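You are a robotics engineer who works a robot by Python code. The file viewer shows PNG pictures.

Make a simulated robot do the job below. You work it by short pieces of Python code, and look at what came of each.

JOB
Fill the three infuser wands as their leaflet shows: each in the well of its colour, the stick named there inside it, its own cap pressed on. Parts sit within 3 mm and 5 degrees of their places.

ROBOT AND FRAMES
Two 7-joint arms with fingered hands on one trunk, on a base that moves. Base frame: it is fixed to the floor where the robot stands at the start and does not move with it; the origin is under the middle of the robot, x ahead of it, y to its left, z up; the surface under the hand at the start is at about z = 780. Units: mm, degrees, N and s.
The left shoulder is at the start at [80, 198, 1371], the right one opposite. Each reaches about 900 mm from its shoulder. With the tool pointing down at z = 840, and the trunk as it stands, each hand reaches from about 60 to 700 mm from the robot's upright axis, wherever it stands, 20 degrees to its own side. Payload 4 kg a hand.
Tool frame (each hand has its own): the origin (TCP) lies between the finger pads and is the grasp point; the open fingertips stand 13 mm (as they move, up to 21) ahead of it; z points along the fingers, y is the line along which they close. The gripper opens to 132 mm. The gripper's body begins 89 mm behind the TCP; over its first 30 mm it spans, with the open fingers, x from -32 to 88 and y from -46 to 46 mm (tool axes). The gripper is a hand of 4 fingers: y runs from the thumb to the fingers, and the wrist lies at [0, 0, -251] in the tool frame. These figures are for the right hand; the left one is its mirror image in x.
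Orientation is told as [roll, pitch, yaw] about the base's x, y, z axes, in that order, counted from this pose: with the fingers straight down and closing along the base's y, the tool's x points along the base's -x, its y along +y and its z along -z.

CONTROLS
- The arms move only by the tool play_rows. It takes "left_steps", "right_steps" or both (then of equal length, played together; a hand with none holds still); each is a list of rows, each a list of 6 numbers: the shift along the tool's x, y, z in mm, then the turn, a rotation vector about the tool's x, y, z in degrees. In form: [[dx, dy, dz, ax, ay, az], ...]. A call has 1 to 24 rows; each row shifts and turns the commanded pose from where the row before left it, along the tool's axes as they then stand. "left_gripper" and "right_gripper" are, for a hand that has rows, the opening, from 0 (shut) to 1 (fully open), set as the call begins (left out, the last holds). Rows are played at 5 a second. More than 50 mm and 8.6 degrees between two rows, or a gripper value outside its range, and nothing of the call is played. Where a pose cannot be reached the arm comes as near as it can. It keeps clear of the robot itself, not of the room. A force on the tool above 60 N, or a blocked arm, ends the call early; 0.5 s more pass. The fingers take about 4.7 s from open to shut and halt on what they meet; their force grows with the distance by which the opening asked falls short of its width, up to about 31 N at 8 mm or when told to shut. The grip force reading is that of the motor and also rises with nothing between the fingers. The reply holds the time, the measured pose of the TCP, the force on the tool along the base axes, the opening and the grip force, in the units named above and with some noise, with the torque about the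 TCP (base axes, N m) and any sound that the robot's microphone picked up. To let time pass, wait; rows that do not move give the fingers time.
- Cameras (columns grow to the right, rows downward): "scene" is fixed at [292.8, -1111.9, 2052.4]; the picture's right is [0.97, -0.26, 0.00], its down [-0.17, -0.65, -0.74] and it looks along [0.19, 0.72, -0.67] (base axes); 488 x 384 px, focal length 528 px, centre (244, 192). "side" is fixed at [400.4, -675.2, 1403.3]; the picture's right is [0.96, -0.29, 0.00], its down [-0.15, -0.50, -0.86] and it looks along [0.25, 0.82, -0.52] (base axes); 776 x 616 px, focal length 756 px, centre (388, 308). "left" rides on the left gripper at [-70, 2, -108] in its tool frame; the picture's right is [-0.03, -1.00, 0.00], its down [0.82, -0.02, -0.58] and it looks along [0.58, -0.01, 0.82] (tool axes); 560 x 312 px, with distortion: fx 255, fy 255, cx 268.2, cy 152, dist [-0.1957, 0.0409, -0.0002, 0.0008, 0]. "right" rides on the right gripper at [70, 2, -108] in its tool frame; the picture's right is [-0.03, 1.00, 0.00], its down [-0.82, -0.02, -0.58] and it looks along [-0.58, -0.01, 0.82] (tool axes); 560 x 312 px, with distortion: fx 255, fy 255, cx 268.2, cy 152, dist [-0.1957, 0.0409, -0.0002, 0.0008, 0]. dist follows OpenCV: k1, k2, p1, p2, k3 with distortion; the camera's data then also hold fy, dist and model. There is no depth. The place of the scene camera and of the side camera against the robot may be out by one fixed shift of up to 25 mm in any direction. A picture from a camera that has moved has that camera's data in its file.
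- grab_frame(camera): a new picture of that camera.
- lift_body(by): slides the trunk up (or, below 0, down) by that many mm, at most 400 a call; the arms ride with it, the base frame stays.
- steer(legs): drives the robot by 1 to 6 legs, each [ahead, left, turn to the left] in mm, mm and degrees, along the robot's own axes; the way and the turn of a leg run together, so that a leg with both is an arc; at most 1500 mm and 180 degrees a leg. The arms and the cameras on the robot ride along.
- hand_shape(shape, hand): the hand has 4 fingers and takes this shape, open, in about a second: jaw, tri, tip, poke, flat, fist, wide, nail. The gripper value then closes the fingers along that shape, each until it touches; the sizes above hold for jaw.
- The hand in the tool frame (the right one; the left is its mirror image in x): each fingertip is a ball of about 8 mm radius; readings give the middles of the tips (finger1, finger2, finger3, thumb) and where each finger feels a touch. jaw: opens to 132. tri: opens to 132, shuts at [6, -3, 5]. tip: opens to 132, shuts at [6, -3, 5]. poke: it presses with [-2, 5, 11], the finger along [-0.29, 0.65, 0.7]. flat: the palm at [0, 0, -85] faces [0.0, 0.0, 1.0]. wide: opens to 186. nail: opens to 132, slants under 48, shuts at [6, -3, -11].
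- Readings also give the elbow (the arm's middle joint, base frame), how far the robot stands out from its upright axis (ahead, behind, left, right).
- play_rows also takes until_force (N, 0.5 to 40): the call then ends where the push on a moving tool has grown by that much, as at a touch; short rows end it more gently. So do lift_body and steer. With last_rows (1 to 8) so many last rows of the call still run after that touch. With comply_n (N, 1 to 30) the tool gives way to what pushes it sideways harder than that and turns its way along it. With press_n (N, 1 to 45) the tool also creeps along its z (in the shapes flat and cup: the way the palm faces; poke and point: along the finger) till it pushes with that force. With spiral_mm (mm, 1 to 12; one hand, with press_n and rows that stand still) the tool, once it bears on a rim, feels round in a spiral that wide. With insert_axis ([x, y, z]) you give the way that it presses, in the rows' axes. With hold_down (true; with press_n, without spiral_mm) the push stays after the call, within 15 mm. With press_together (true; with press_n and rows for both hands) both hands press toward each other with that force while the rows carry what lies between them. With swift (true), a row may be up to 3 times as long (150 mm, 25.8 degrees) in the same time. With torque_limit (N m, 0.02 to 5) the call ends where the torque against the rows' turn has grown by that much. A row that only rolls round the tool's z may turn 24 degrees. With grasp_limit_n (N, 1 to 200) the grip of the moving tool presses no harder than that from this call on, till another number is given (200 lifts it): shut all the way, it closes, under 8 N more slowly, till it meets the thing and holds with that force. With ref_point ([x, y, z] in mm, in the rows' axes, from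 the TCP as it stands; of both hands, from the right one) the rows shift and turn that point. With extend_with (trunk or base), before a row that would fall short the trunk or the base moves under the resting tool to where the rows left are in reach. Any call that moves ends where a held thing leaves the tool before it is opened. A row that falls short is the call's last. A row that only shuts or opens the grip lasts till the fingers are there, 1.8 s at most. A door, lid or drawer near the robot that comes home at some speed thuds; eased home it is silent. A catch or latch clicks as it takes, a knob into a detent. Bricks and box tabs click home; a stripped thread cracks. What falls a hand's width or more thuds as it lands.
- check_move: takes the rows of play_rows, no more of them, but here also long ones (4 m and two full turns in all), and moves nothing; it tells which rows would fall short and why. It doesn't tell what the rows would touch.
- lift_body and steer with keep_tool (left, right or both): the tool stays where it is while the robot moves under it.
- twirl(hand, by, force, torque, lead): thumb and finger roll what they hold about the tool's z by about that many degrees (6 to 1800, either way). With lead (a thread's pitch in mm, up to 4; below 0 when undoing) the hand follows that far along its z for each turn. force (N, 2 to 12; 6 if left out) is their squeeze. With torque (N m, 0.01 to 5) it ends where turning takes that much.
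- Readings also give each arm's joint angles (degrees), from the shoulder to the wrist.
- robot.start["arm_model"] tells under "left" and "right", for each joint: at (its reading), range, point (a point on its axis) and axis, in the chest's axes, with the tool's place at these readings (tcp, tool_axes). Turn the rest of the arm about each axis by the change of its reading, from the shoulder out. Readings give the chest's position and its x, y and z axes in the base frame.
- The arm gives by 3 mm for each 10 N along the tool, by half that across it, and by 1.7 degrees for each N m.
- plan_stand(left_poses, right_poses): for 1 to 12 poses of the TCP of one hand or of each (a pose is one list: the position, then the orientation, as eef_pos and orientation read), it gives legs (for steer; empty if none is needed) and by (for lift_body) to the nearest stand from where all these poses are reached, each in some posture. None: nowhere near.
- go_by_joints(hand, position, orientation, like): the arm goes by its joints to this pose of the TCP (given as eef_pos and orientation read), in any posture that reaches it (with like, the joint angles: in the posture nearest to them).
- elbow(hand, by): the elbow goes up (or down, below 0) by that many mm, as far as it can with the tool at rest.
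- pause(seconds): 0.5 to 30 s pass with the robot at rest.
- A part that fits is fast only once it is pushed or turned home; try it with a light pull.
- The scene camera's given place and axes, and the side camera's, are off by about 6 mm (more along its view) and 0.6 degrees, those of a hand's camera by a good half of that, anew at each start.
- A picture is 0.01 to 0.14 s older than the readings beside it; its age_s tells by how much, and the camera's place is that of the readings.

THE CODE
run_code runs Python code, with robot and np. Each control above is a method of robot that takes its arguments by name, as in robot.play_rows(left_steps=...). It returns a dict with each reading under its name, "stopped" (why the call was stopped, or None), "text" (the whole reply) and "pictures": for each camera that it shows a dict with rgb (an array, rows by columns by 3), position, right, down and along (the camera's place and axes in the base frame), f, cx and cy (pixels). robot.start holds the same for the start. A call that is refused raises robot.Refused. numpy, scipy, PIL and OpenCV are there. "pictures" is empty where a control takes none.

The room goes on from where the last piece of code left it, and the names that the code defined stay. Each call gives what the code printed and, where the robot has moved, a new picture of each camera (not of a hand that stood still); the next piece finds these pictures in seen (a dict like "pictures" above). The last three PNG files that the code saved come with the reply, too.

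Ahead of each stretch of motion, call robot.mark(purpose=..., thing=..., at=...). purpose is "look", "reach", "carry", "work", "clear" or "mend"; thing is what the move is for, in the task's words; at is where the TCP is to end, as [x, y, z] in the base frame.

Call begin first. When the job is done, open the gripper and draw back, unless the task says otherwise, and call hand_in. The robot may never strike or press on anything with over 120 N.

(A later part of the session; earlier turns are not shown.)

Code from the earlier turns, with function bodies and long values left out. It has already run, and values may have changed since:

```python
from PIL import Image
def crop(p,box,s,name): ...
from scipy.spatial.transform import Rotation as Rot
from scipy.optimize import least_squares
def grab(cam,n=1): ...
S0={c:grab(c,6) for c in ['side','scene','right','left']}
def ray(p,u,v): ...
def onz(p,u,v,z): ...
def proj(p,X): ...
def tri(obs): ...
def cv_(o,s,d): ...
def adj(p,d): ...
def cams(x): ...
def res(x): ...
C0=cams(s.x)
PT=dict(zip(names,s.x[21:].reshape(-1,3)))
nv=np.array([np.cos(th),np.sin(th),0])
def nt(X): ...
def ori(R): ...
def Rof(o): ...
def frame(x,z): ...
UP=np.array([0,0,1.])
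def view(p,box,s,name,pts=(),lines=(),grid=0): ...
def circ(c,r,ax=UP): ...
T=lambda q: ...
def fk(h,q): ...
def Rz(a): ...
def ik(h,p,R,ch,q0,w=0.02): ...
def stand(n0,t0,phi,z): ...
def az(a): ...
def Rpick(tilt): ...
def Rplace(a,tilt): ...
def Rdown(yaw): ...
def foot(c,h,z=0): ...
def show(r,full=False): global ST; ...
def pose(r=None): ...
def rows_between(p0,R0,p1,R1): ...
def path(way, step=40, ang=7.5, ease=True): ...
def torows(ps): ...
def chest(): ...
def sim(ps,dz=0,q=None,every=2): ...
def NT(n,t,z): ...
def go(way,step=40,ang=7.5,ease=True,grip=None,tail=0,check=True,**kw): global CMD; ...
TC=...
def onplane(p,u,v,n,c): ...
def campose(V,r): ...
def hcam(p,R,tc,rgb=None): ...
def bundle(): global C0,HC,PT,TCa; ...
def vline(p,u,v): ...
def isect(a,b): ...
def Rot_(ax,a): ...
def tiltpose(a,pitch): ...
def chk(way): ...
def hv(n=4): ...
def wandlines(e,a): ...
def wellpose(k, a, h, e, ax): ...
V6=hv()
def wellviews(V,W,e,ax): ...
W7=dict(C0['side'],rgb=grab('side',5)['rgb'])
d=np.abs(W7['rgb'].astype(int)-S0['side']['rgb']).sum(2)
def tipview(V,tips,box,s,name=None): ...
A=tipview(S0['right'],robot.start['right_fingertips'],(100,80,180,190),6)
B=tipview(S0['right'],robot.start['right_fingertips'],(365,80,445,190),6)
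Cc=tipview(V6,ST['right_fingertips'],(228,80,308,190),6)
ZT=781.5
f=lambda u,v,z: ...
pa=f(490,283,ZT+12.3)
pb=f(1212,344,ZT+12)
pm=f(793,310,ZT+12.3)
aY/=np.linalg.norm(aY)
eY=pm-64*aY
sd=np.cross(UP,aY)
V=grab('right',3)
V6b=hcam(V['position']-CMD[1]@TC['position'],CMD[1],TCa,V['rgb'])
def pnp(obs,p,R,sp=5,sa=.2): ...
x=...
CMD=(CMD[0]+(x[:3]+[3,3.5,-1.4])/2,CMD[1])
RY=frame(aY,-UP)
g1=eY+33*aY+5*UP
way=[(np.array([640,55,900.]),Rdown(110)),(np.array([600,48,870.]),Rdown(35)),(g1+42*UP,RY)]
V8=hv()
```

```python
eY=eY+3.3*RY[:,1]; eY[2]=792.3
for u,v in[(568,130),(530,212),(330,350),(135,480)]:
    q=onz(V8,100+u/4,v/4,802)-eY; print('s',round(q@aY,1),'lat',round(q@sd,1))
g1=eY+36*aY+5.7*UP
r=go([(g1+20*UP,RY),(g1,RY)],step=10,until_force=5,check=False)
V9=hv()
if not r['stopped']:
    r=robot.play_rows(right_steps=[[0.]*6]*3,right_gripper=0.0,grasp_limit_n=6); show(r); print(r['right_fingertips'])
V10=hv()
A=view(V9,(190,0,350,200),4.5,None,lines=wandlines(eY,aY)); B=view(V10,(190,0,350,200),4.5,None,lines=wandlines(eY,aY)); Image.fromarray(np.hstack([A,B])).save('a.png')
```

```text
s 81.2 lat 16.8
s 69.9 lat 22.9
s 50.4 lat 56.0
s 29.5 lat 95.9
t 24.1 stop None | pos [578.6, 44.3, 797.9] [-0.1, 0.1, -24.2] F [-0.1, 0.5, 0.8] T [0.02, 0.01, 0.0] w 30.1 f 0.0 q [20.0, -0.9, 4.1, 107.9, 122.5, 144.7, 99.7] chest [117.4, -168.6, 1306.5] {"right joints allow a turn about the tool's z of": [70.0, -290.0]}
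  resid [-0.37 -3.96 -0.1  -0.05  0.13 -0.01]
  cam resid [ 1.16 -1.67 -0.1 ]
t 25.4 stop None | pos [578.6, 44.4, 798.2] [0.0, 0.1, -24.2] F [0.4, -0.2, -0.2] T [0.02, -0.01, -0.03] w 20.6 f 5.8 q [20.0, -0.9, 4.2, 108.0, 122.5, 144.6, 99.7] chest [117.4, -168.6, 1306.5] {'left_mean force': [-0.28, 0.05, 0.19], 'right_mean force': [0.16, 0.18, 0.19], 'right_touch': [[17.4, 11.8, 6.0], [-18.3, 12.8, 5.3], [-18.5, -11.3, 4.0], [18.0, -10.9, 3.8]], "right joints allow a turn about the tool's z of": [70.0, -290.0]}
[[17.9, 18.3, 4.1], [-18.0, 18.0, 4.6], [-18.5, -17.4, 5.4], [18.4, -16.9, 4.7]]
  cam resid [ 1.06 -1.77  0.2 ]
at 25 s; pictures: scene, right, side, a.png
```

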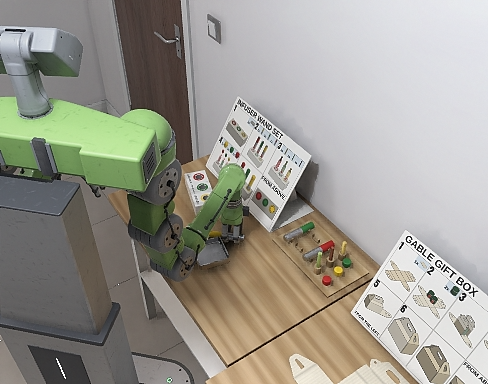

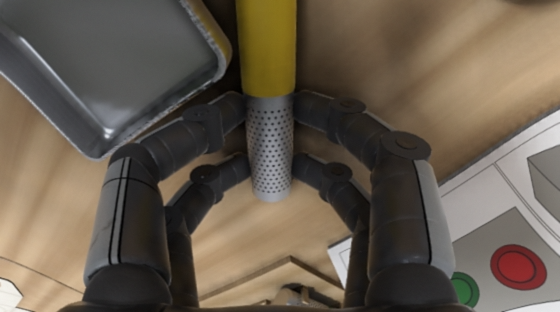

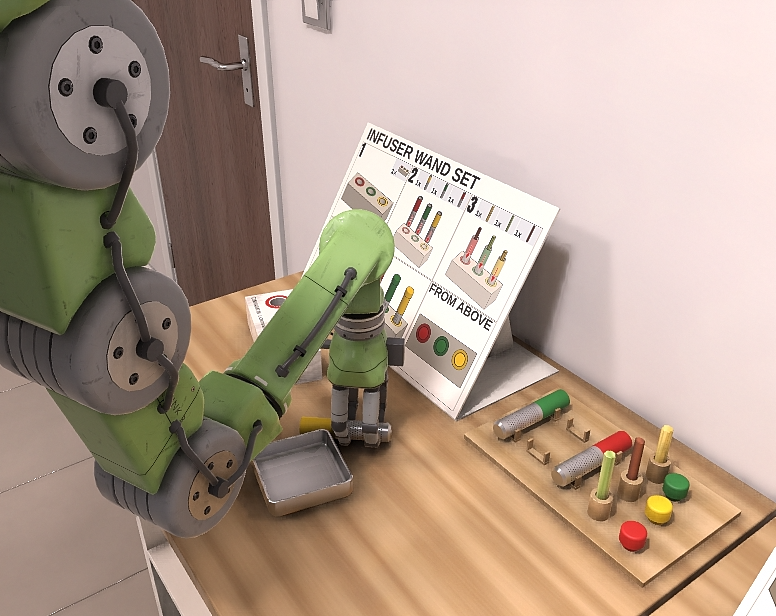

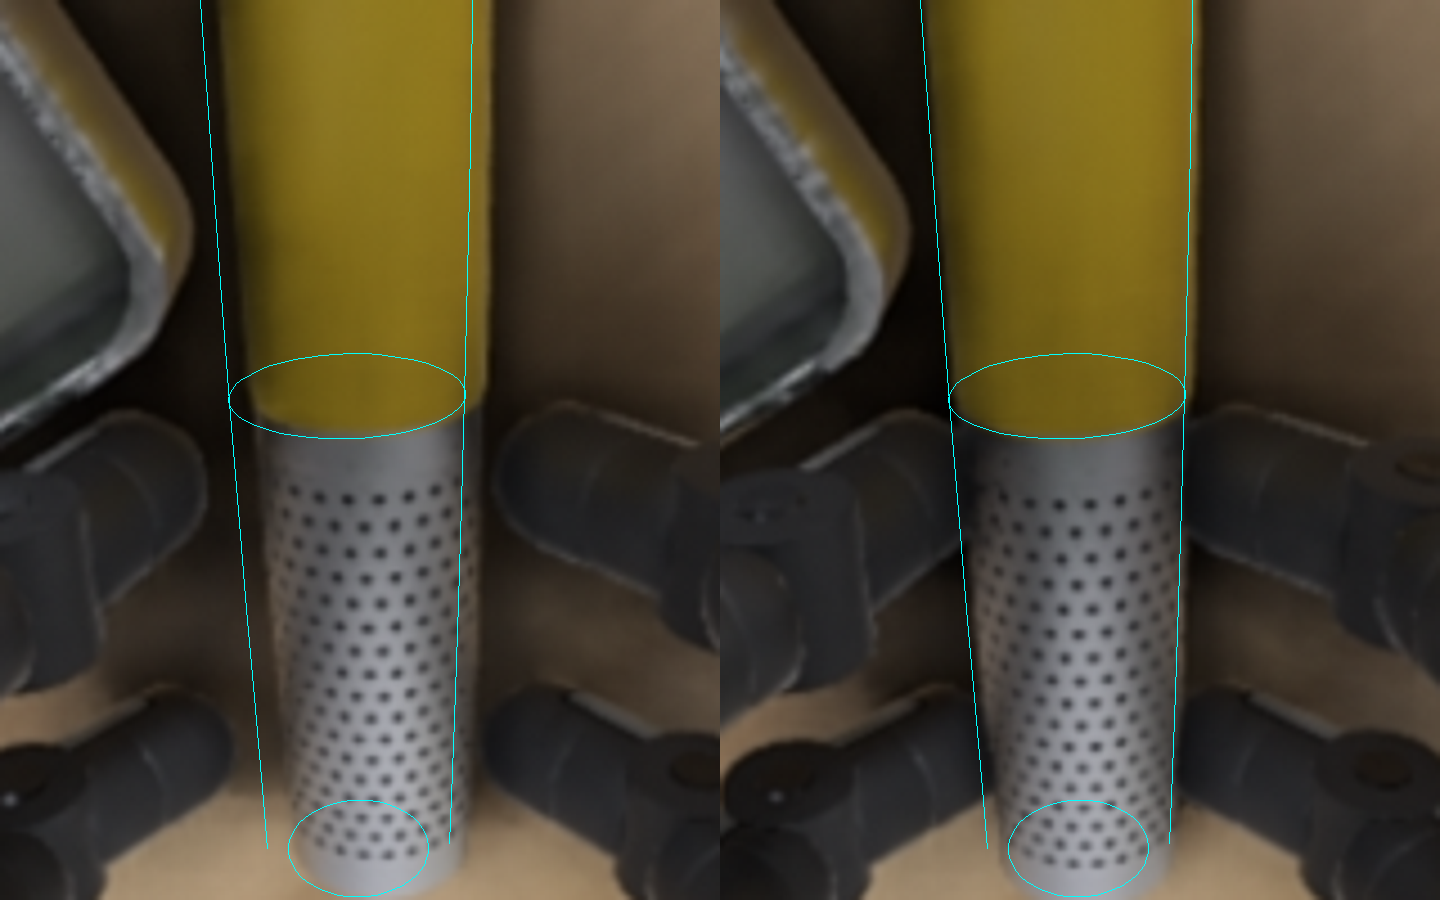

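```python
g2=g1-38*sd-15*aY
r=go([(g1+7*UP-6*sd,RY),(g2+7*UP+6*sd,RY),(g2+1*UP,RY)],step=6,check=False); print(r['right_fingertips'])
V11=hv()
def side2(Va,Vb,box=(190,0,350,230),s=4.5,name='a.png'):
    A=view(Va,box,s,None); B=view(Vb,box,s,None); Image.fromarray(np.hstack([A,B])).save(name)
side2(V10,V11)
```

```text
t 27.5 stop None | pos [608.9, 74.7, 799.5] [-0.1, 0.1, -24.1] F [0.1, -0.3, -0.1] T [-0.04, 0.0, -0.01] w 20.6 f 5.9 q [19.8, 6.5, 3.1, 100.4, 124.3, 142.2, 101.8] chest [117.7, -168.3, 1306.5] {'right_touch': [[18.6, 12.3, 6.1], [-17.9, 13.0, 5.7], [-17.6, -11.4, 4.1], [17.6, -11.0, 3.9]], "right joints allow a turn about the tool's z of": [70.0, -290.0]}
  resid [ 0.67 -2.08  0.5  -0.05  0.13  0.09]
[[17.9, 18.3, 4.1], [-18.0, 18.0, 4.6], [-18.5, -17.4, 5.4], [18.4, -16.9, 4.7]]
  cam resid [-0.59 -1.29 -0.2 ]
at 28 s; pictures: scene, right, side, a.png
```

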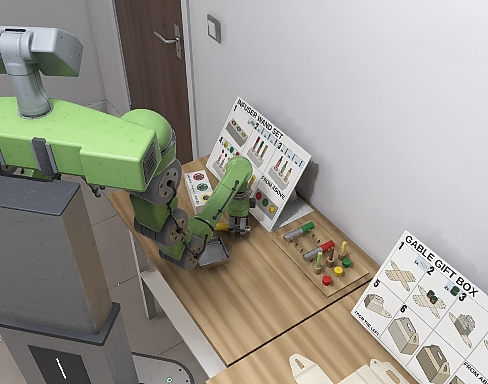

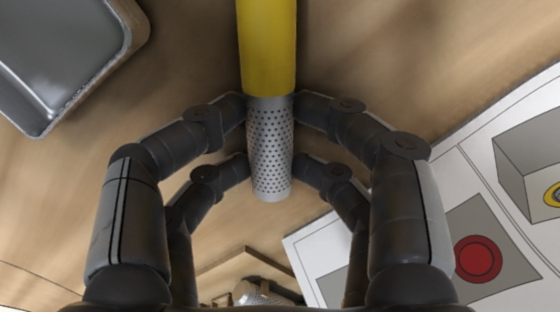

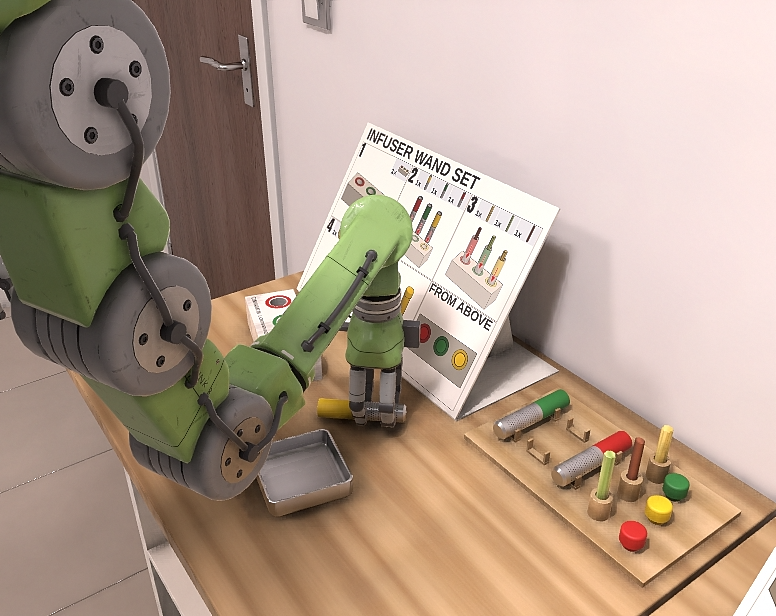

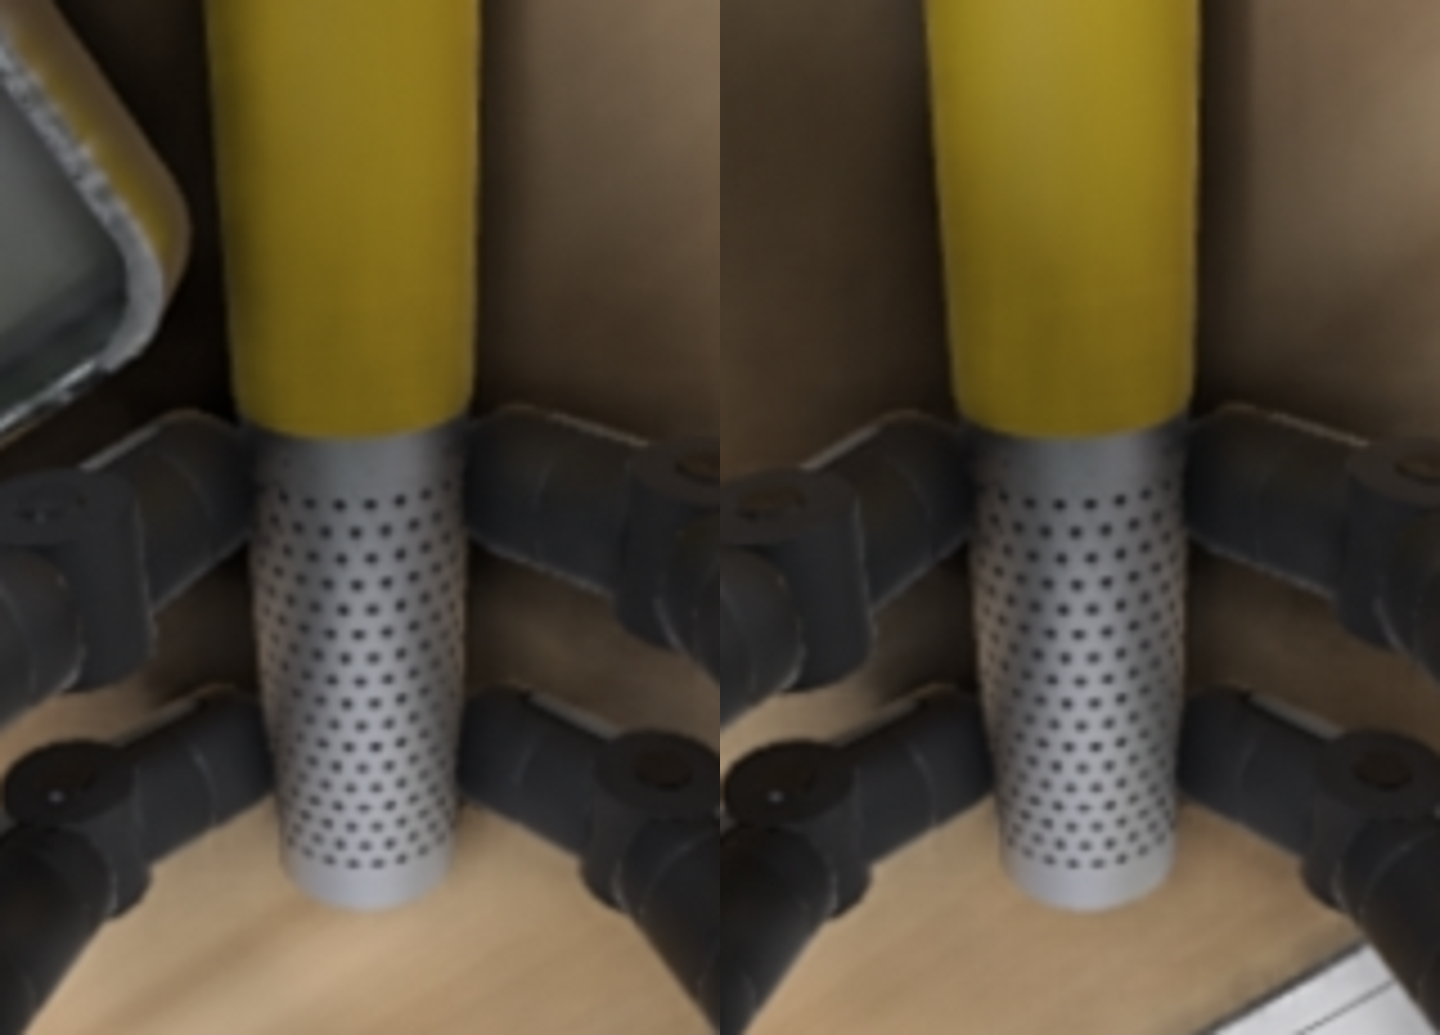

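```python
r=go([(g2-0.8*UP,RY)],check=False)
def grip(w,n=2,**kw):
    r=robot.play_rows(right_steps=[[0.]*6]*n,right_gripper=w/132,**kw); show(r); print('  tips',r['right_fingertips']); return r
r=grip(32,1)
g3=g2+45*aY+0.3*UP
r=go([(g3,RY)],step=15,check=False)
V12=hv()
r=grip(0,2,grasp_limit_n=6)
V13=hv(); side2(V12,V13,(190,40,350,270))
```

```text
t 28.0 stop None | pos [608.1, 75.5, 796.6] [0.0, 0.1, -24.2] F [0.2, 0.1, -0.2] T [0.0, 0.06, 0.0] w 20.6 f 5.8 q [19.9, 6.6, 2.9, 100.3, 125.0, 141.5, 102.3] chest [117.6, -168.5, 1306.5] {'right_touch': [[17.6, 12.6, 6.6], [-18.4, 13.6, 5.9], [-18.2, -11.2, 4.2], [18.2, -12.0, 4.2]], "right joints allow a turn about the tool's z of": [70.0, -290.0]}
  resid [-0.13 -1.28 -0.6   0.04  0.09 -0.01]
t 29.4 stop None | pos [608.2, 75.4, 796.5] [0.0, 0.1, -24.2] F [-0.2, 0.5, -0.1] T [0.0, 0.01, 0.01] w 31.0 f 0.0 q [19.9, 6.5, 2.9, 100.3, 124.9, 141.5, 102.3] chest [117.6, -168.5, 1306.5] {'left_mean force': [0.01, -0.11, -0.2], 'right_mean force': [0.03, 0.03, 0.07], "right joints allow a turn about the tool's z of": [70.0, -290.0]}
  tips [[17.7, 22.9, 4.8], [-18.6, 23.2, 6.4], [-18.1, -23.6, 6.1], [17.9, -23.5, 4.6]]
t 30.8 stop None | pos [565.9, 93.0, 798.4] [0.0, 0.0, -24.2] F [-0.5, 0.3, -0.4] T [0.01, -0.02, 0.02] w 31.4 f 0.0 q [13.3, 3.7, 3.5, 103.5, 123.4, 143.3, 107.4] chest [117.4, -168.3, 1306.5] {"right joints allow a turn about the tool's z of": [60.0, -300.0]}
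  resid [-1.28 -2.22  0.1   0.    0.   -0.01]
  cam resid [ 0.16 -1.82  0.8 ]
t 32.1 stop None | pos [566.1, 92.8, 798.1] [0.0, 0.1, -24.2] F [0.4, 0.7, -0.8] T [0.02, 0.03, -0.01] w 20.4 f 6.2 q [13.4, 3.7, 3.5, 103.4, 123.5, 143.4, 107.3] chest [117.5, -168.4, 1306.5] {'left_mean force': [-0.11, 0.15, -0.01], 'right_mean force': [-0.18, 0.21, 0.2], 'right_touch': [[18.1, 12.3, 6.5], [-18.5, 11.7, 5.9], [-17.8, -12.4, 5.1], [17.5, -11.6, 4.8]], "right joints allow a turn about the tool's z of": [60.0, -300.0]}
  tips [[17.9, 17.2, 5.7], [-18.3, 17.9, 5.2], [-18.0, -16.9, 4.8], [17.6, -17.5, 4.6]]
  cam resid [ 0.46 -2.02  0.7 ]
at 32 s; pictures: scene, right, side, a.png
```

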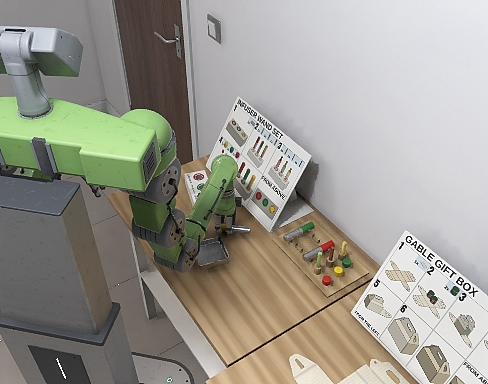

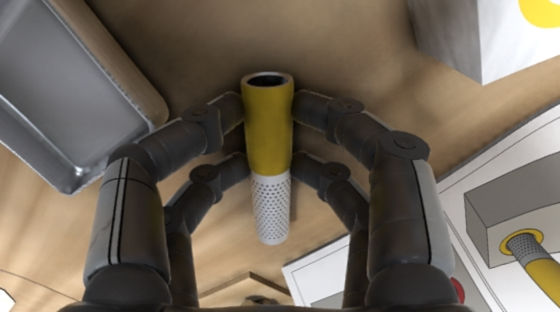

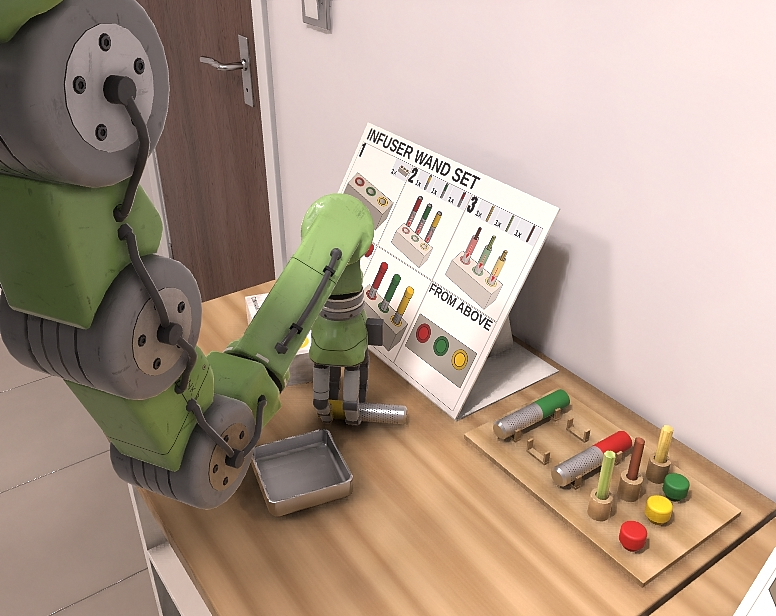

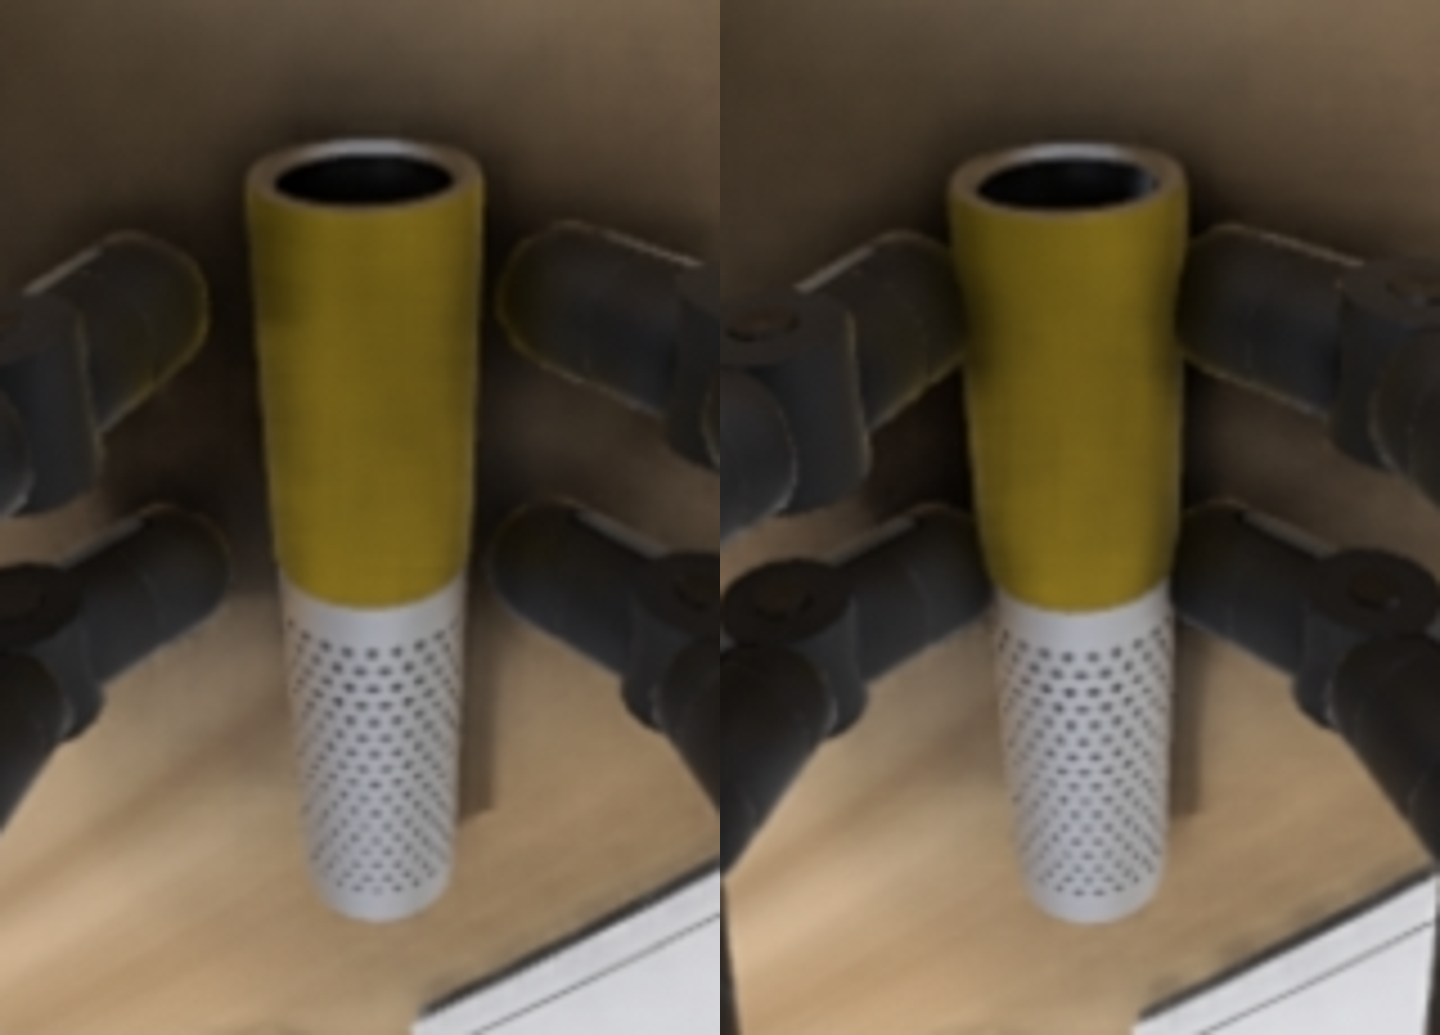

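```python
CMD=(CMD[0]+[0,-1.2,0],CMD[1])
e_t=np.array([-81.0,0.5,5.5]); ax_t=np.array([1,0,0.0])
view(dict(TCa,rgb=V13['rgb']),(190,40,350,270),5,'c.png',lines=[circ(e_t+s*ax_t,rr,ax_t) for s,rr in[(0,9.5),(2.5,12),(64,12.4),(114,12.4)]])
tgt=wellpose('Y',20,12,e_t,ax_t)
way=[(CMD[0]+[0,0,35],tiltpose(162,90)),(np.array([580,110,895.]),tiltpose(235,90)),(np.array([580,135,930.]),tiltpose(310,86)),(np.array([560,175,945.]),tiltpose(352,52)),tgt]
ps=path([CMD]+way,25,12.5); print(len(ps)); sim(ps)
robot.mark(purpose='carry',thing='yellow infuser wand',at=list(map(float,tgt[0]-52*UP)))
r=go(way,step=25,ang=12.5,swift=True)
V14=hv(); W14=dict(C0['side'],rgb=grab('side',4)['rgb'])
wellviews(V14,W14,e_t,ax_t)
```

```text
25
0 [567. -94. 798.] cam [499. -30. 923.] wr [ 567.  -94. 1050.] el [ 311. -248.  977.] [ 13.   4.   3. 103. 124. 143. 108.] 0.0
2 [567. -94. 834.] cam [492. -39. 959.] wr [ 567.  -94. 1085.] el [ 319. -243.  984.] [ 13.   1.  13. 102. 113. 156.  90.] 0.0
4 [571. -92. 860.] cam [480. -73. 985.] wr [ 571.  -92. 1112.] el [ 325. -240. 1002.] [ 13.  -6.  30.  93. 107. 163.  60.] 0.0
6 [579. -88. 880.] cam [ 488. -108. 1005.] wr [ 579.  -88. 1131.] el [ 333. -235. 1021.] [ 13. -10.  43.  84. 107. 163.  36.] 0.0
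8 [585. -83. 895.] cam [ 510. -138. 1020.] wr [ 585.  -83. 1146.] el [ 338. -232. 1039.] [ 13. -12.  53.  76. 109. 161.  14.] 0.0
10 [587. -77. 908.] cam [ 541. -154. 1035.] wr [ 587.  -71. 1160.] el [ 342. -226. 1060.] [ 12. -15.  63.  67. 110. 158.  -8.] 0.0
12 [589. -69. 920.] cam [ 579. -156. 1049.] wr [ 587.  -58. 1171.] el [ 344. -221. 1078.] [ 10. -16.  71.  60. 111. 155. -28.] 0.0
14 [592. -60. 929.] cam [ 619. -140. 1060.] wr [ 586.  -44. 1180.] el [ 347. -216. 1093.] [  9. -16.  76.  53. 113. 152. -48.] 0.0
16 [593. -44. 938.] cam [ 618.  -89. 1085.] wr [ 536.    8. 1177.] el [ 329. -204. 1096.] [ -1. -18.  79.  52. 105. 143. -55.] 0.0
18 [588. -21. 944.] cam [ 594.  -30. 1100.] wr [ 470.   48. 1155.] el [ 305. -202. 1087.] [-12. -22.  78.  53.  97. 132. -59.] 0.0
20 [582.  -2. 943.] cam [ 540.    6. 1093.] wr [ 392.   57. 1096.] el [ 275. -225. 1062.] [-23. -28.  72.  60.  89. 115. -49.] 0.0
22 [572.  18. 934.] cam [ 477.   24. 1058.] wr [ 332.   45. 1003.] el [ 259. -252. 1036.] [-32. -30.  61.  60.  75. 100. -31.] 0.0
24 [563.  32. 923.] cam [ 438.   29. 1016.] wr [311.  27. 923.] el [ 256. -260. 1019.] [-35. -27.  52.  54.  60.  93. -16.] 0.0
t 37.7 stop None | pos [521.2, 210.8, 921.3] [97.8, 89.7, -62.6] F [0.7, 0.4, 0.6] T [-0.01, -0.01, -0.02] w 20.4 f 5.8 q [-35.1, -27.1, 51.0, 54.6, 59.4, 94.1, -16.7] chest [117.8, -168.7, 1306.6] {'right_touch': [[18.2, 11.9, 6.1], [-18.4, 11.8, 5.8], [-17.9, -11.9, 5.4], [17.6, -12.4, 4.9]], "right joints allow a turn about the tool's z of": [190.0, -170.0]}
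  resid [-1.03 -0.85 -1.49 -0.27 -0.14 -0.4 ]
  cam resid [-1.21  1.01 -0.59]
at 38 s; pictures: scene, right, side, c.png, a.png, b.png
```

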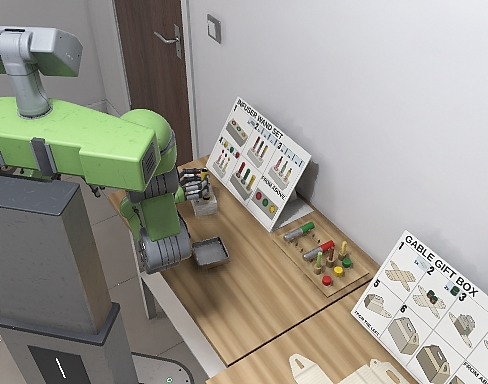

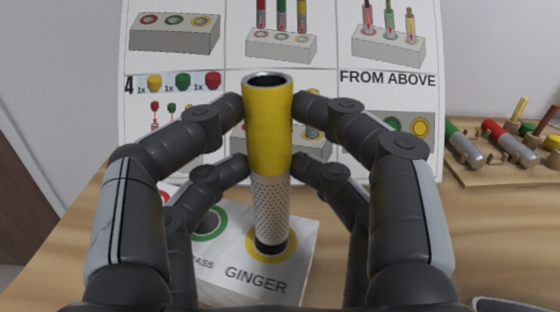

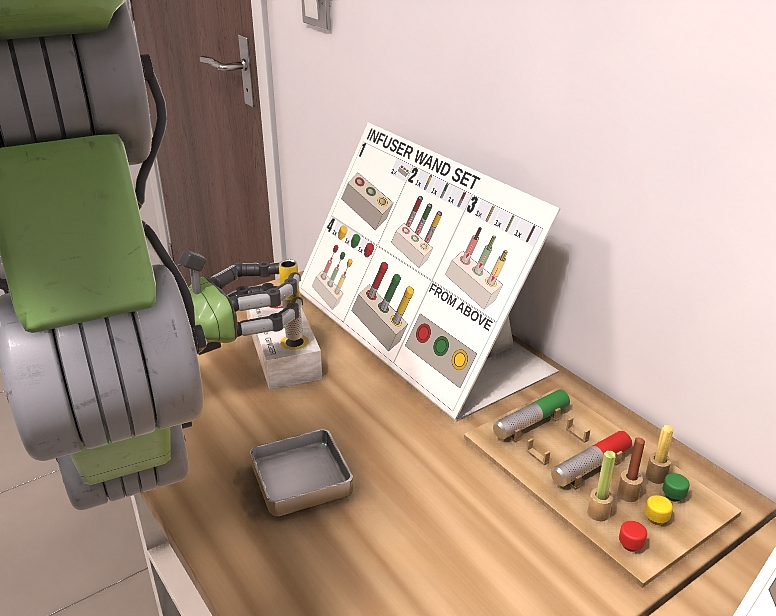

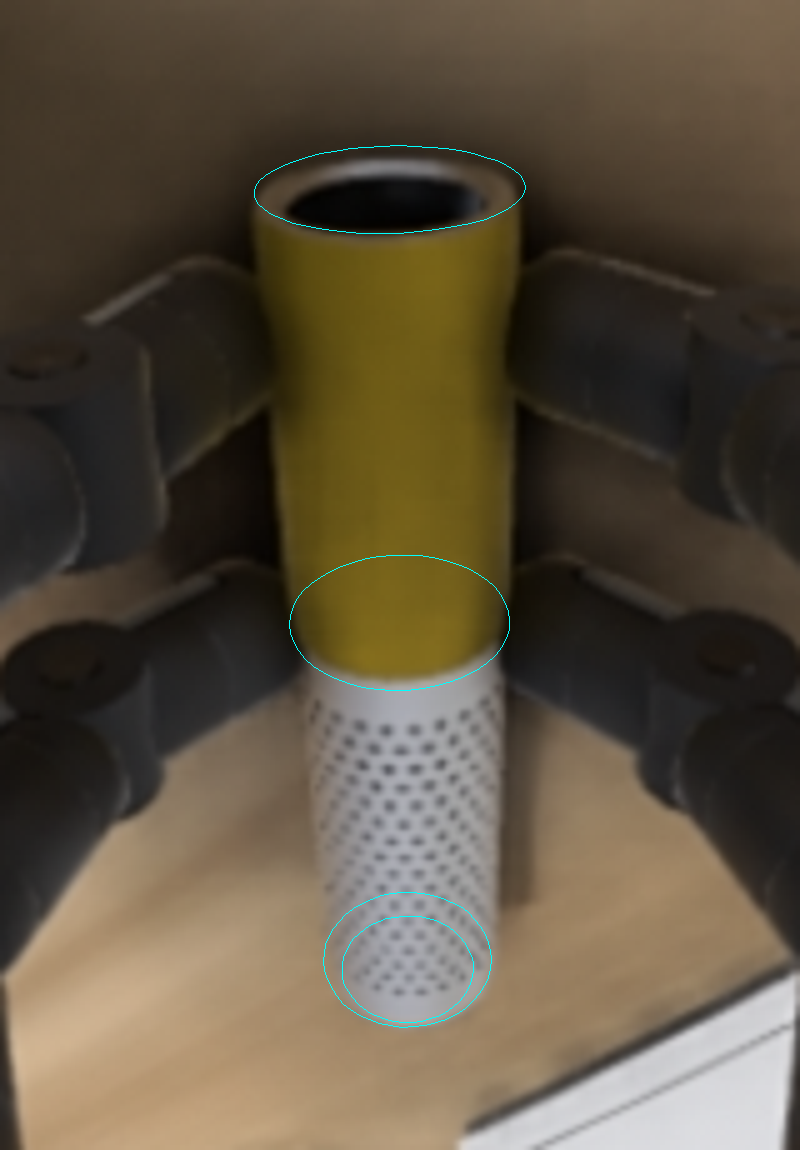

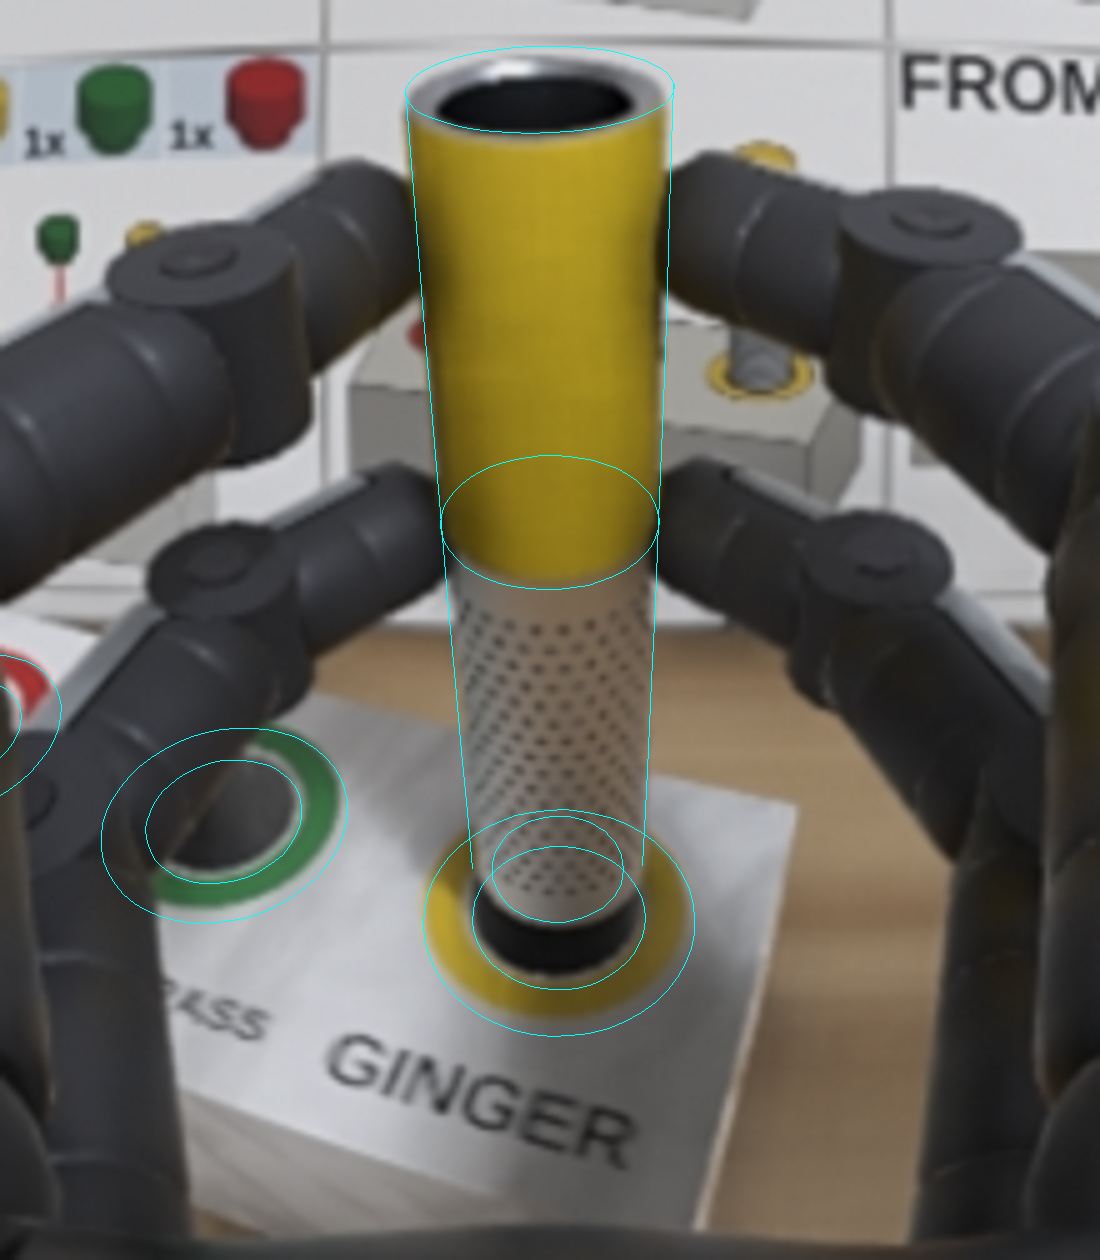

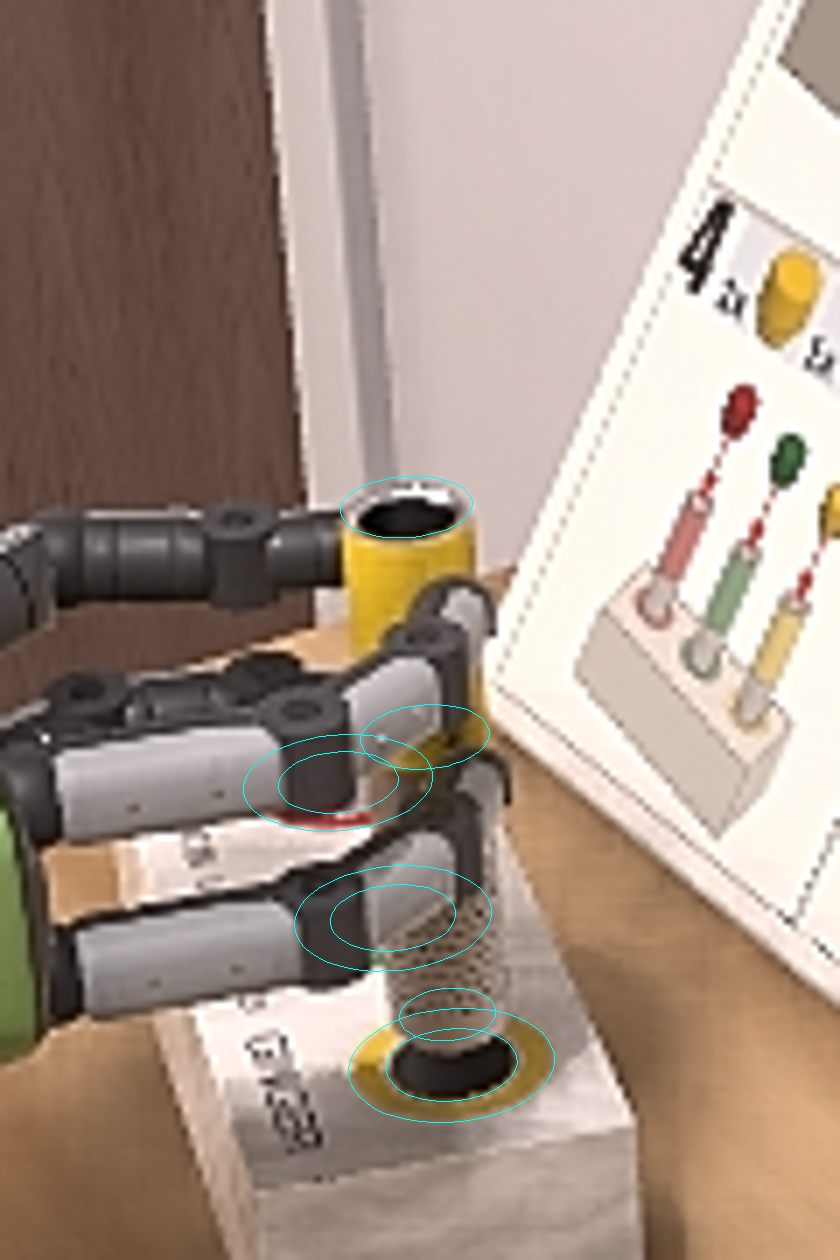

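```python
p,R=CMD; p=p+0.7*az(20)
r=go([(p-5*UP,R),(p-46*UP,R)],step=3.5,until_force=3,check=False)
V15=hv(); W15=dict(C0['side'],rgb=grab('side',4)['rgb'])
wellviews(V15,W15,e_t,ax_t)
```

```text
t 41.0 stop None | pos [522.0, 210.9, 875.7] [97.2, 89.8, -62.5] F [-0.1, 0.3, -0.1] T [0.05, 0.01, 0.03] w 20.7 f 6.1 q [-34.9, -21.4, 44.2, 48.4, 57.8, 93.8, -9.0] chest [117.8, -168.5, 1306.6] {'right_touch': [[17.8, 11.8, 5.5], [-17.9, 12.0, 5.7], [-18.4, -10.9, 4.9], [17.4, -10.2, 5.0]], "right joints allow a turn about the tool's z of": [180.0, -170.0]}
  resid [-0.89 -0.99 -1.09 -0.18 -0.09  0.3 ]
  cam resid [-0.56  1.37  1.41]
at 41 s; pictures: scene, right, side, a.png, b.png
```

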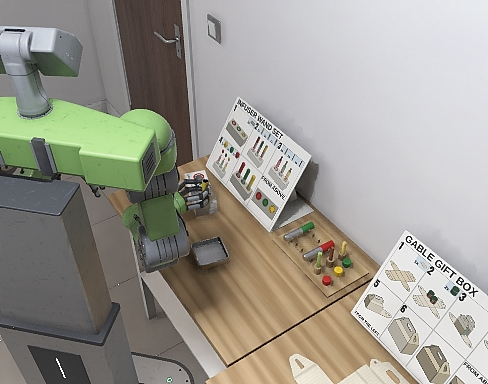

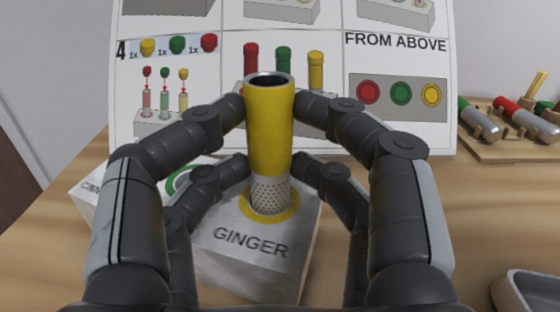

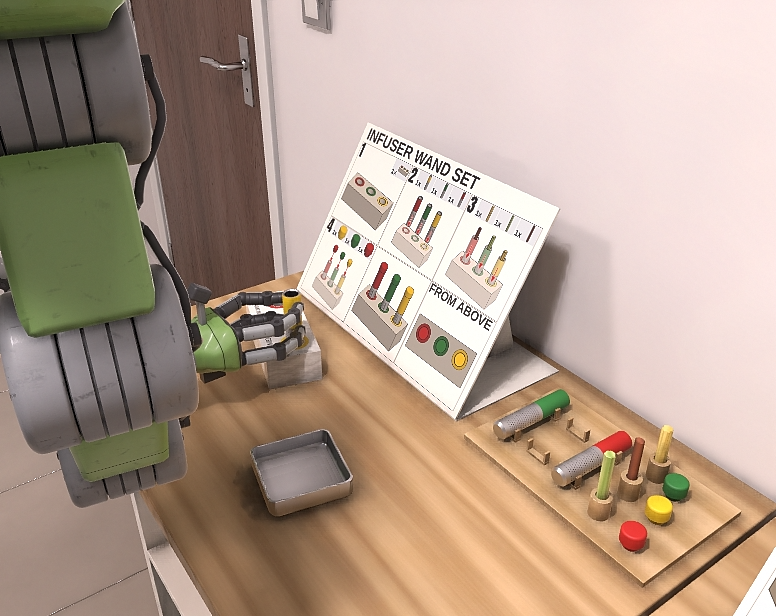

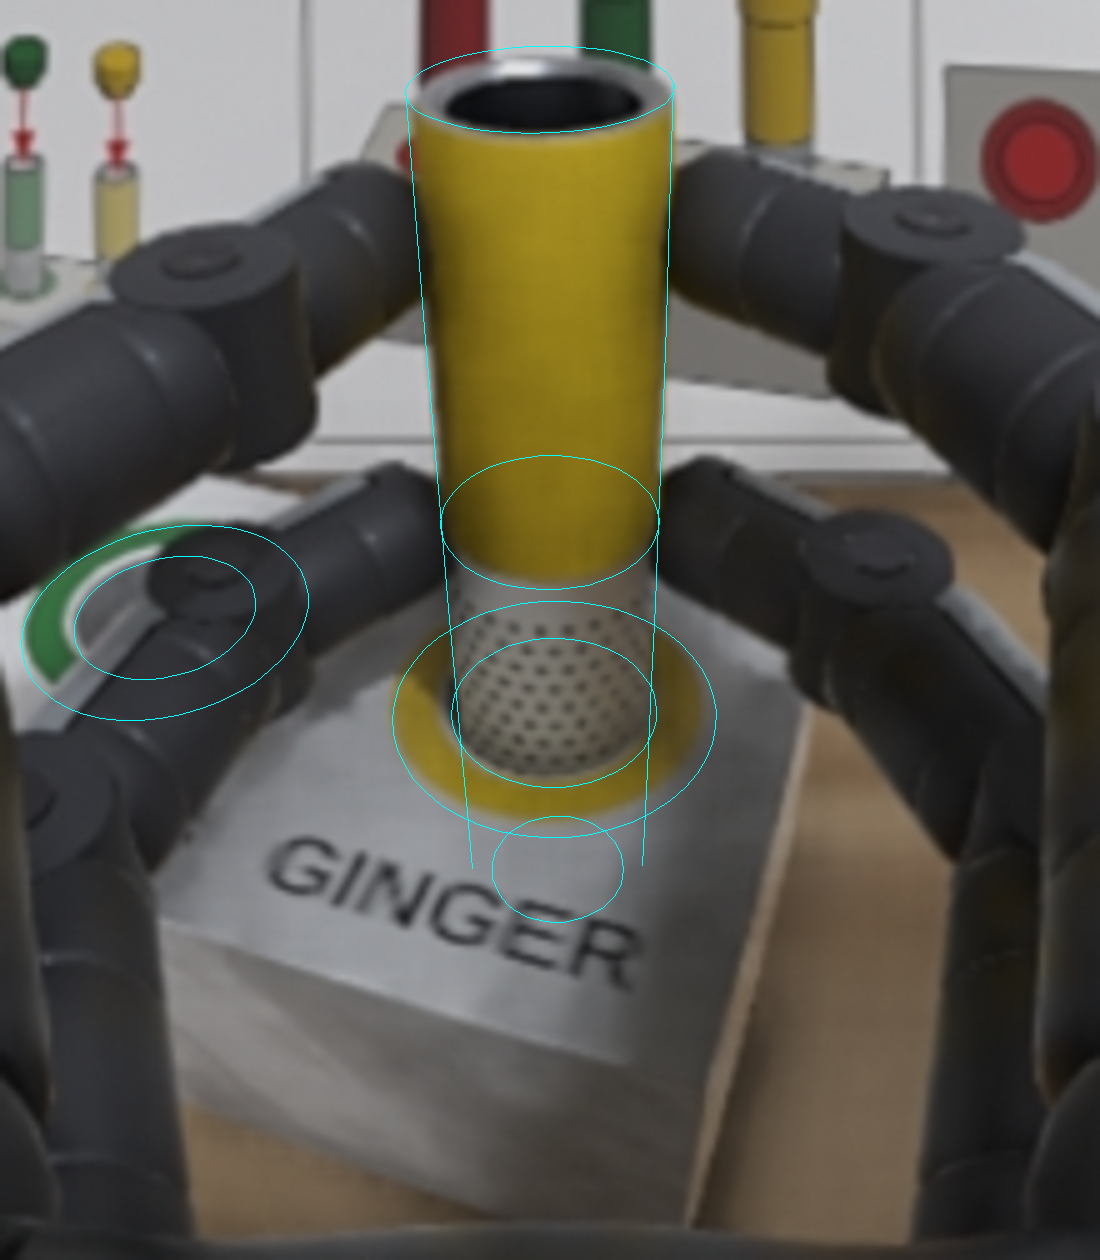

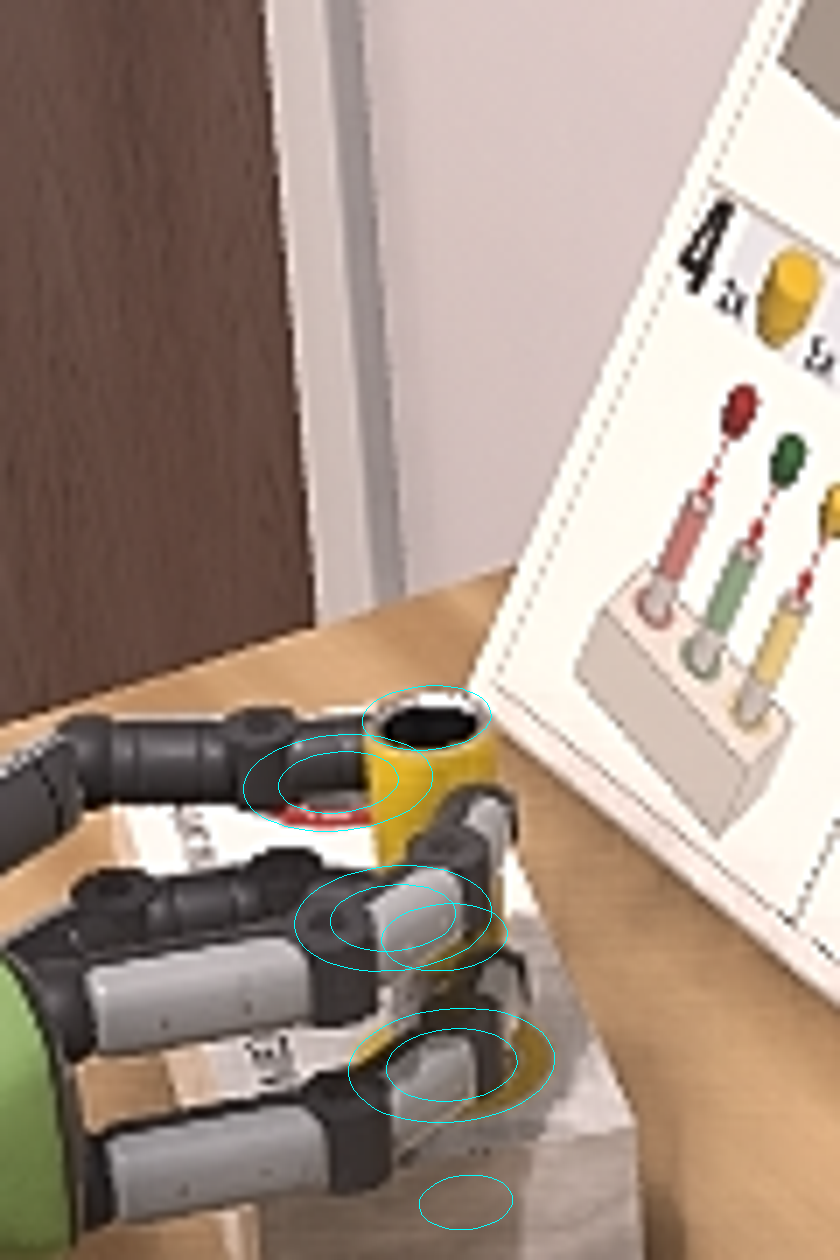

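```python
p,R=CMD; want=(p-8*UP,R)
r=go([want],step=1.5,until_force=2,check=False,ease=False)
V16=hv()
robot.mark(purpose='clear',thing='yellow infuser wand',at=list(map(float,CMD[0]-35*az(20)+50*UP)))
r=grip(31,1)
V17=hv(); side2(V16,V17,(190,40,350,270))
```

```text
t 42.3 stop stopped in row 4 (right hand): the force on the tool changed by as much as was asked; the commanded pose now lies on the row's line, as far along as the tool got | pos [521.9, 210.2, 875.3] [87.4, 89.8, -72.4] F [-1.1, -0.1, 0.5] T [0.01, 0.02, -0.01] w 20.7 f 6.0 q [-35.0, -21.2, 43.9, 48.2, 57.8, 93.9, -8.8] chest [118.0, -168.4, 1306.6] {'right_touch': [[17.2, 11.6, 6.1], [-18.4, 12.1, 5.5], [-18.0, -11.1, 4.4], [17.7, -10.7, 5.0]], "right joints allow a turn about the tool's z of": [180.0, -180.0], 'stopped in row 4 (right hand)': "the force on the tool changed by as much as was asked; the commanded pose now lies on the row's line, as far along as the tool got"}
  cam resid [0.86 3.09 0.48]
t 43.7 stop None | pos [521.8, 210.1, 875.4] [85.3, 89.9, -74.4] F [-1.2, -1.3, 0.2] T [0.03, 0.01, 0.01] w 30.5 f 0.0 q [-35.0, -21.2, 43.9, 48.2, 57.8, 93.9, -8.9] chest [117.8, -168.6, 1306.6] {'left_mean force': [0.03, -0.14, 0.22], 'right_mean force': [-0.03, 0.35, 0.06], "right joints allow a turn about the tool's z of": [180.0, -180.0]}
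  tips [[18.0, 23.5, 5.6], [-18.3, 23.9, 4.8], [-17.8, -23.4, 6.3], [17.8, -22.9, 5.2]]
  cam resid [0.76 2.99 0.68]
at 44 s; pictures: scene, right, side, a.png
```

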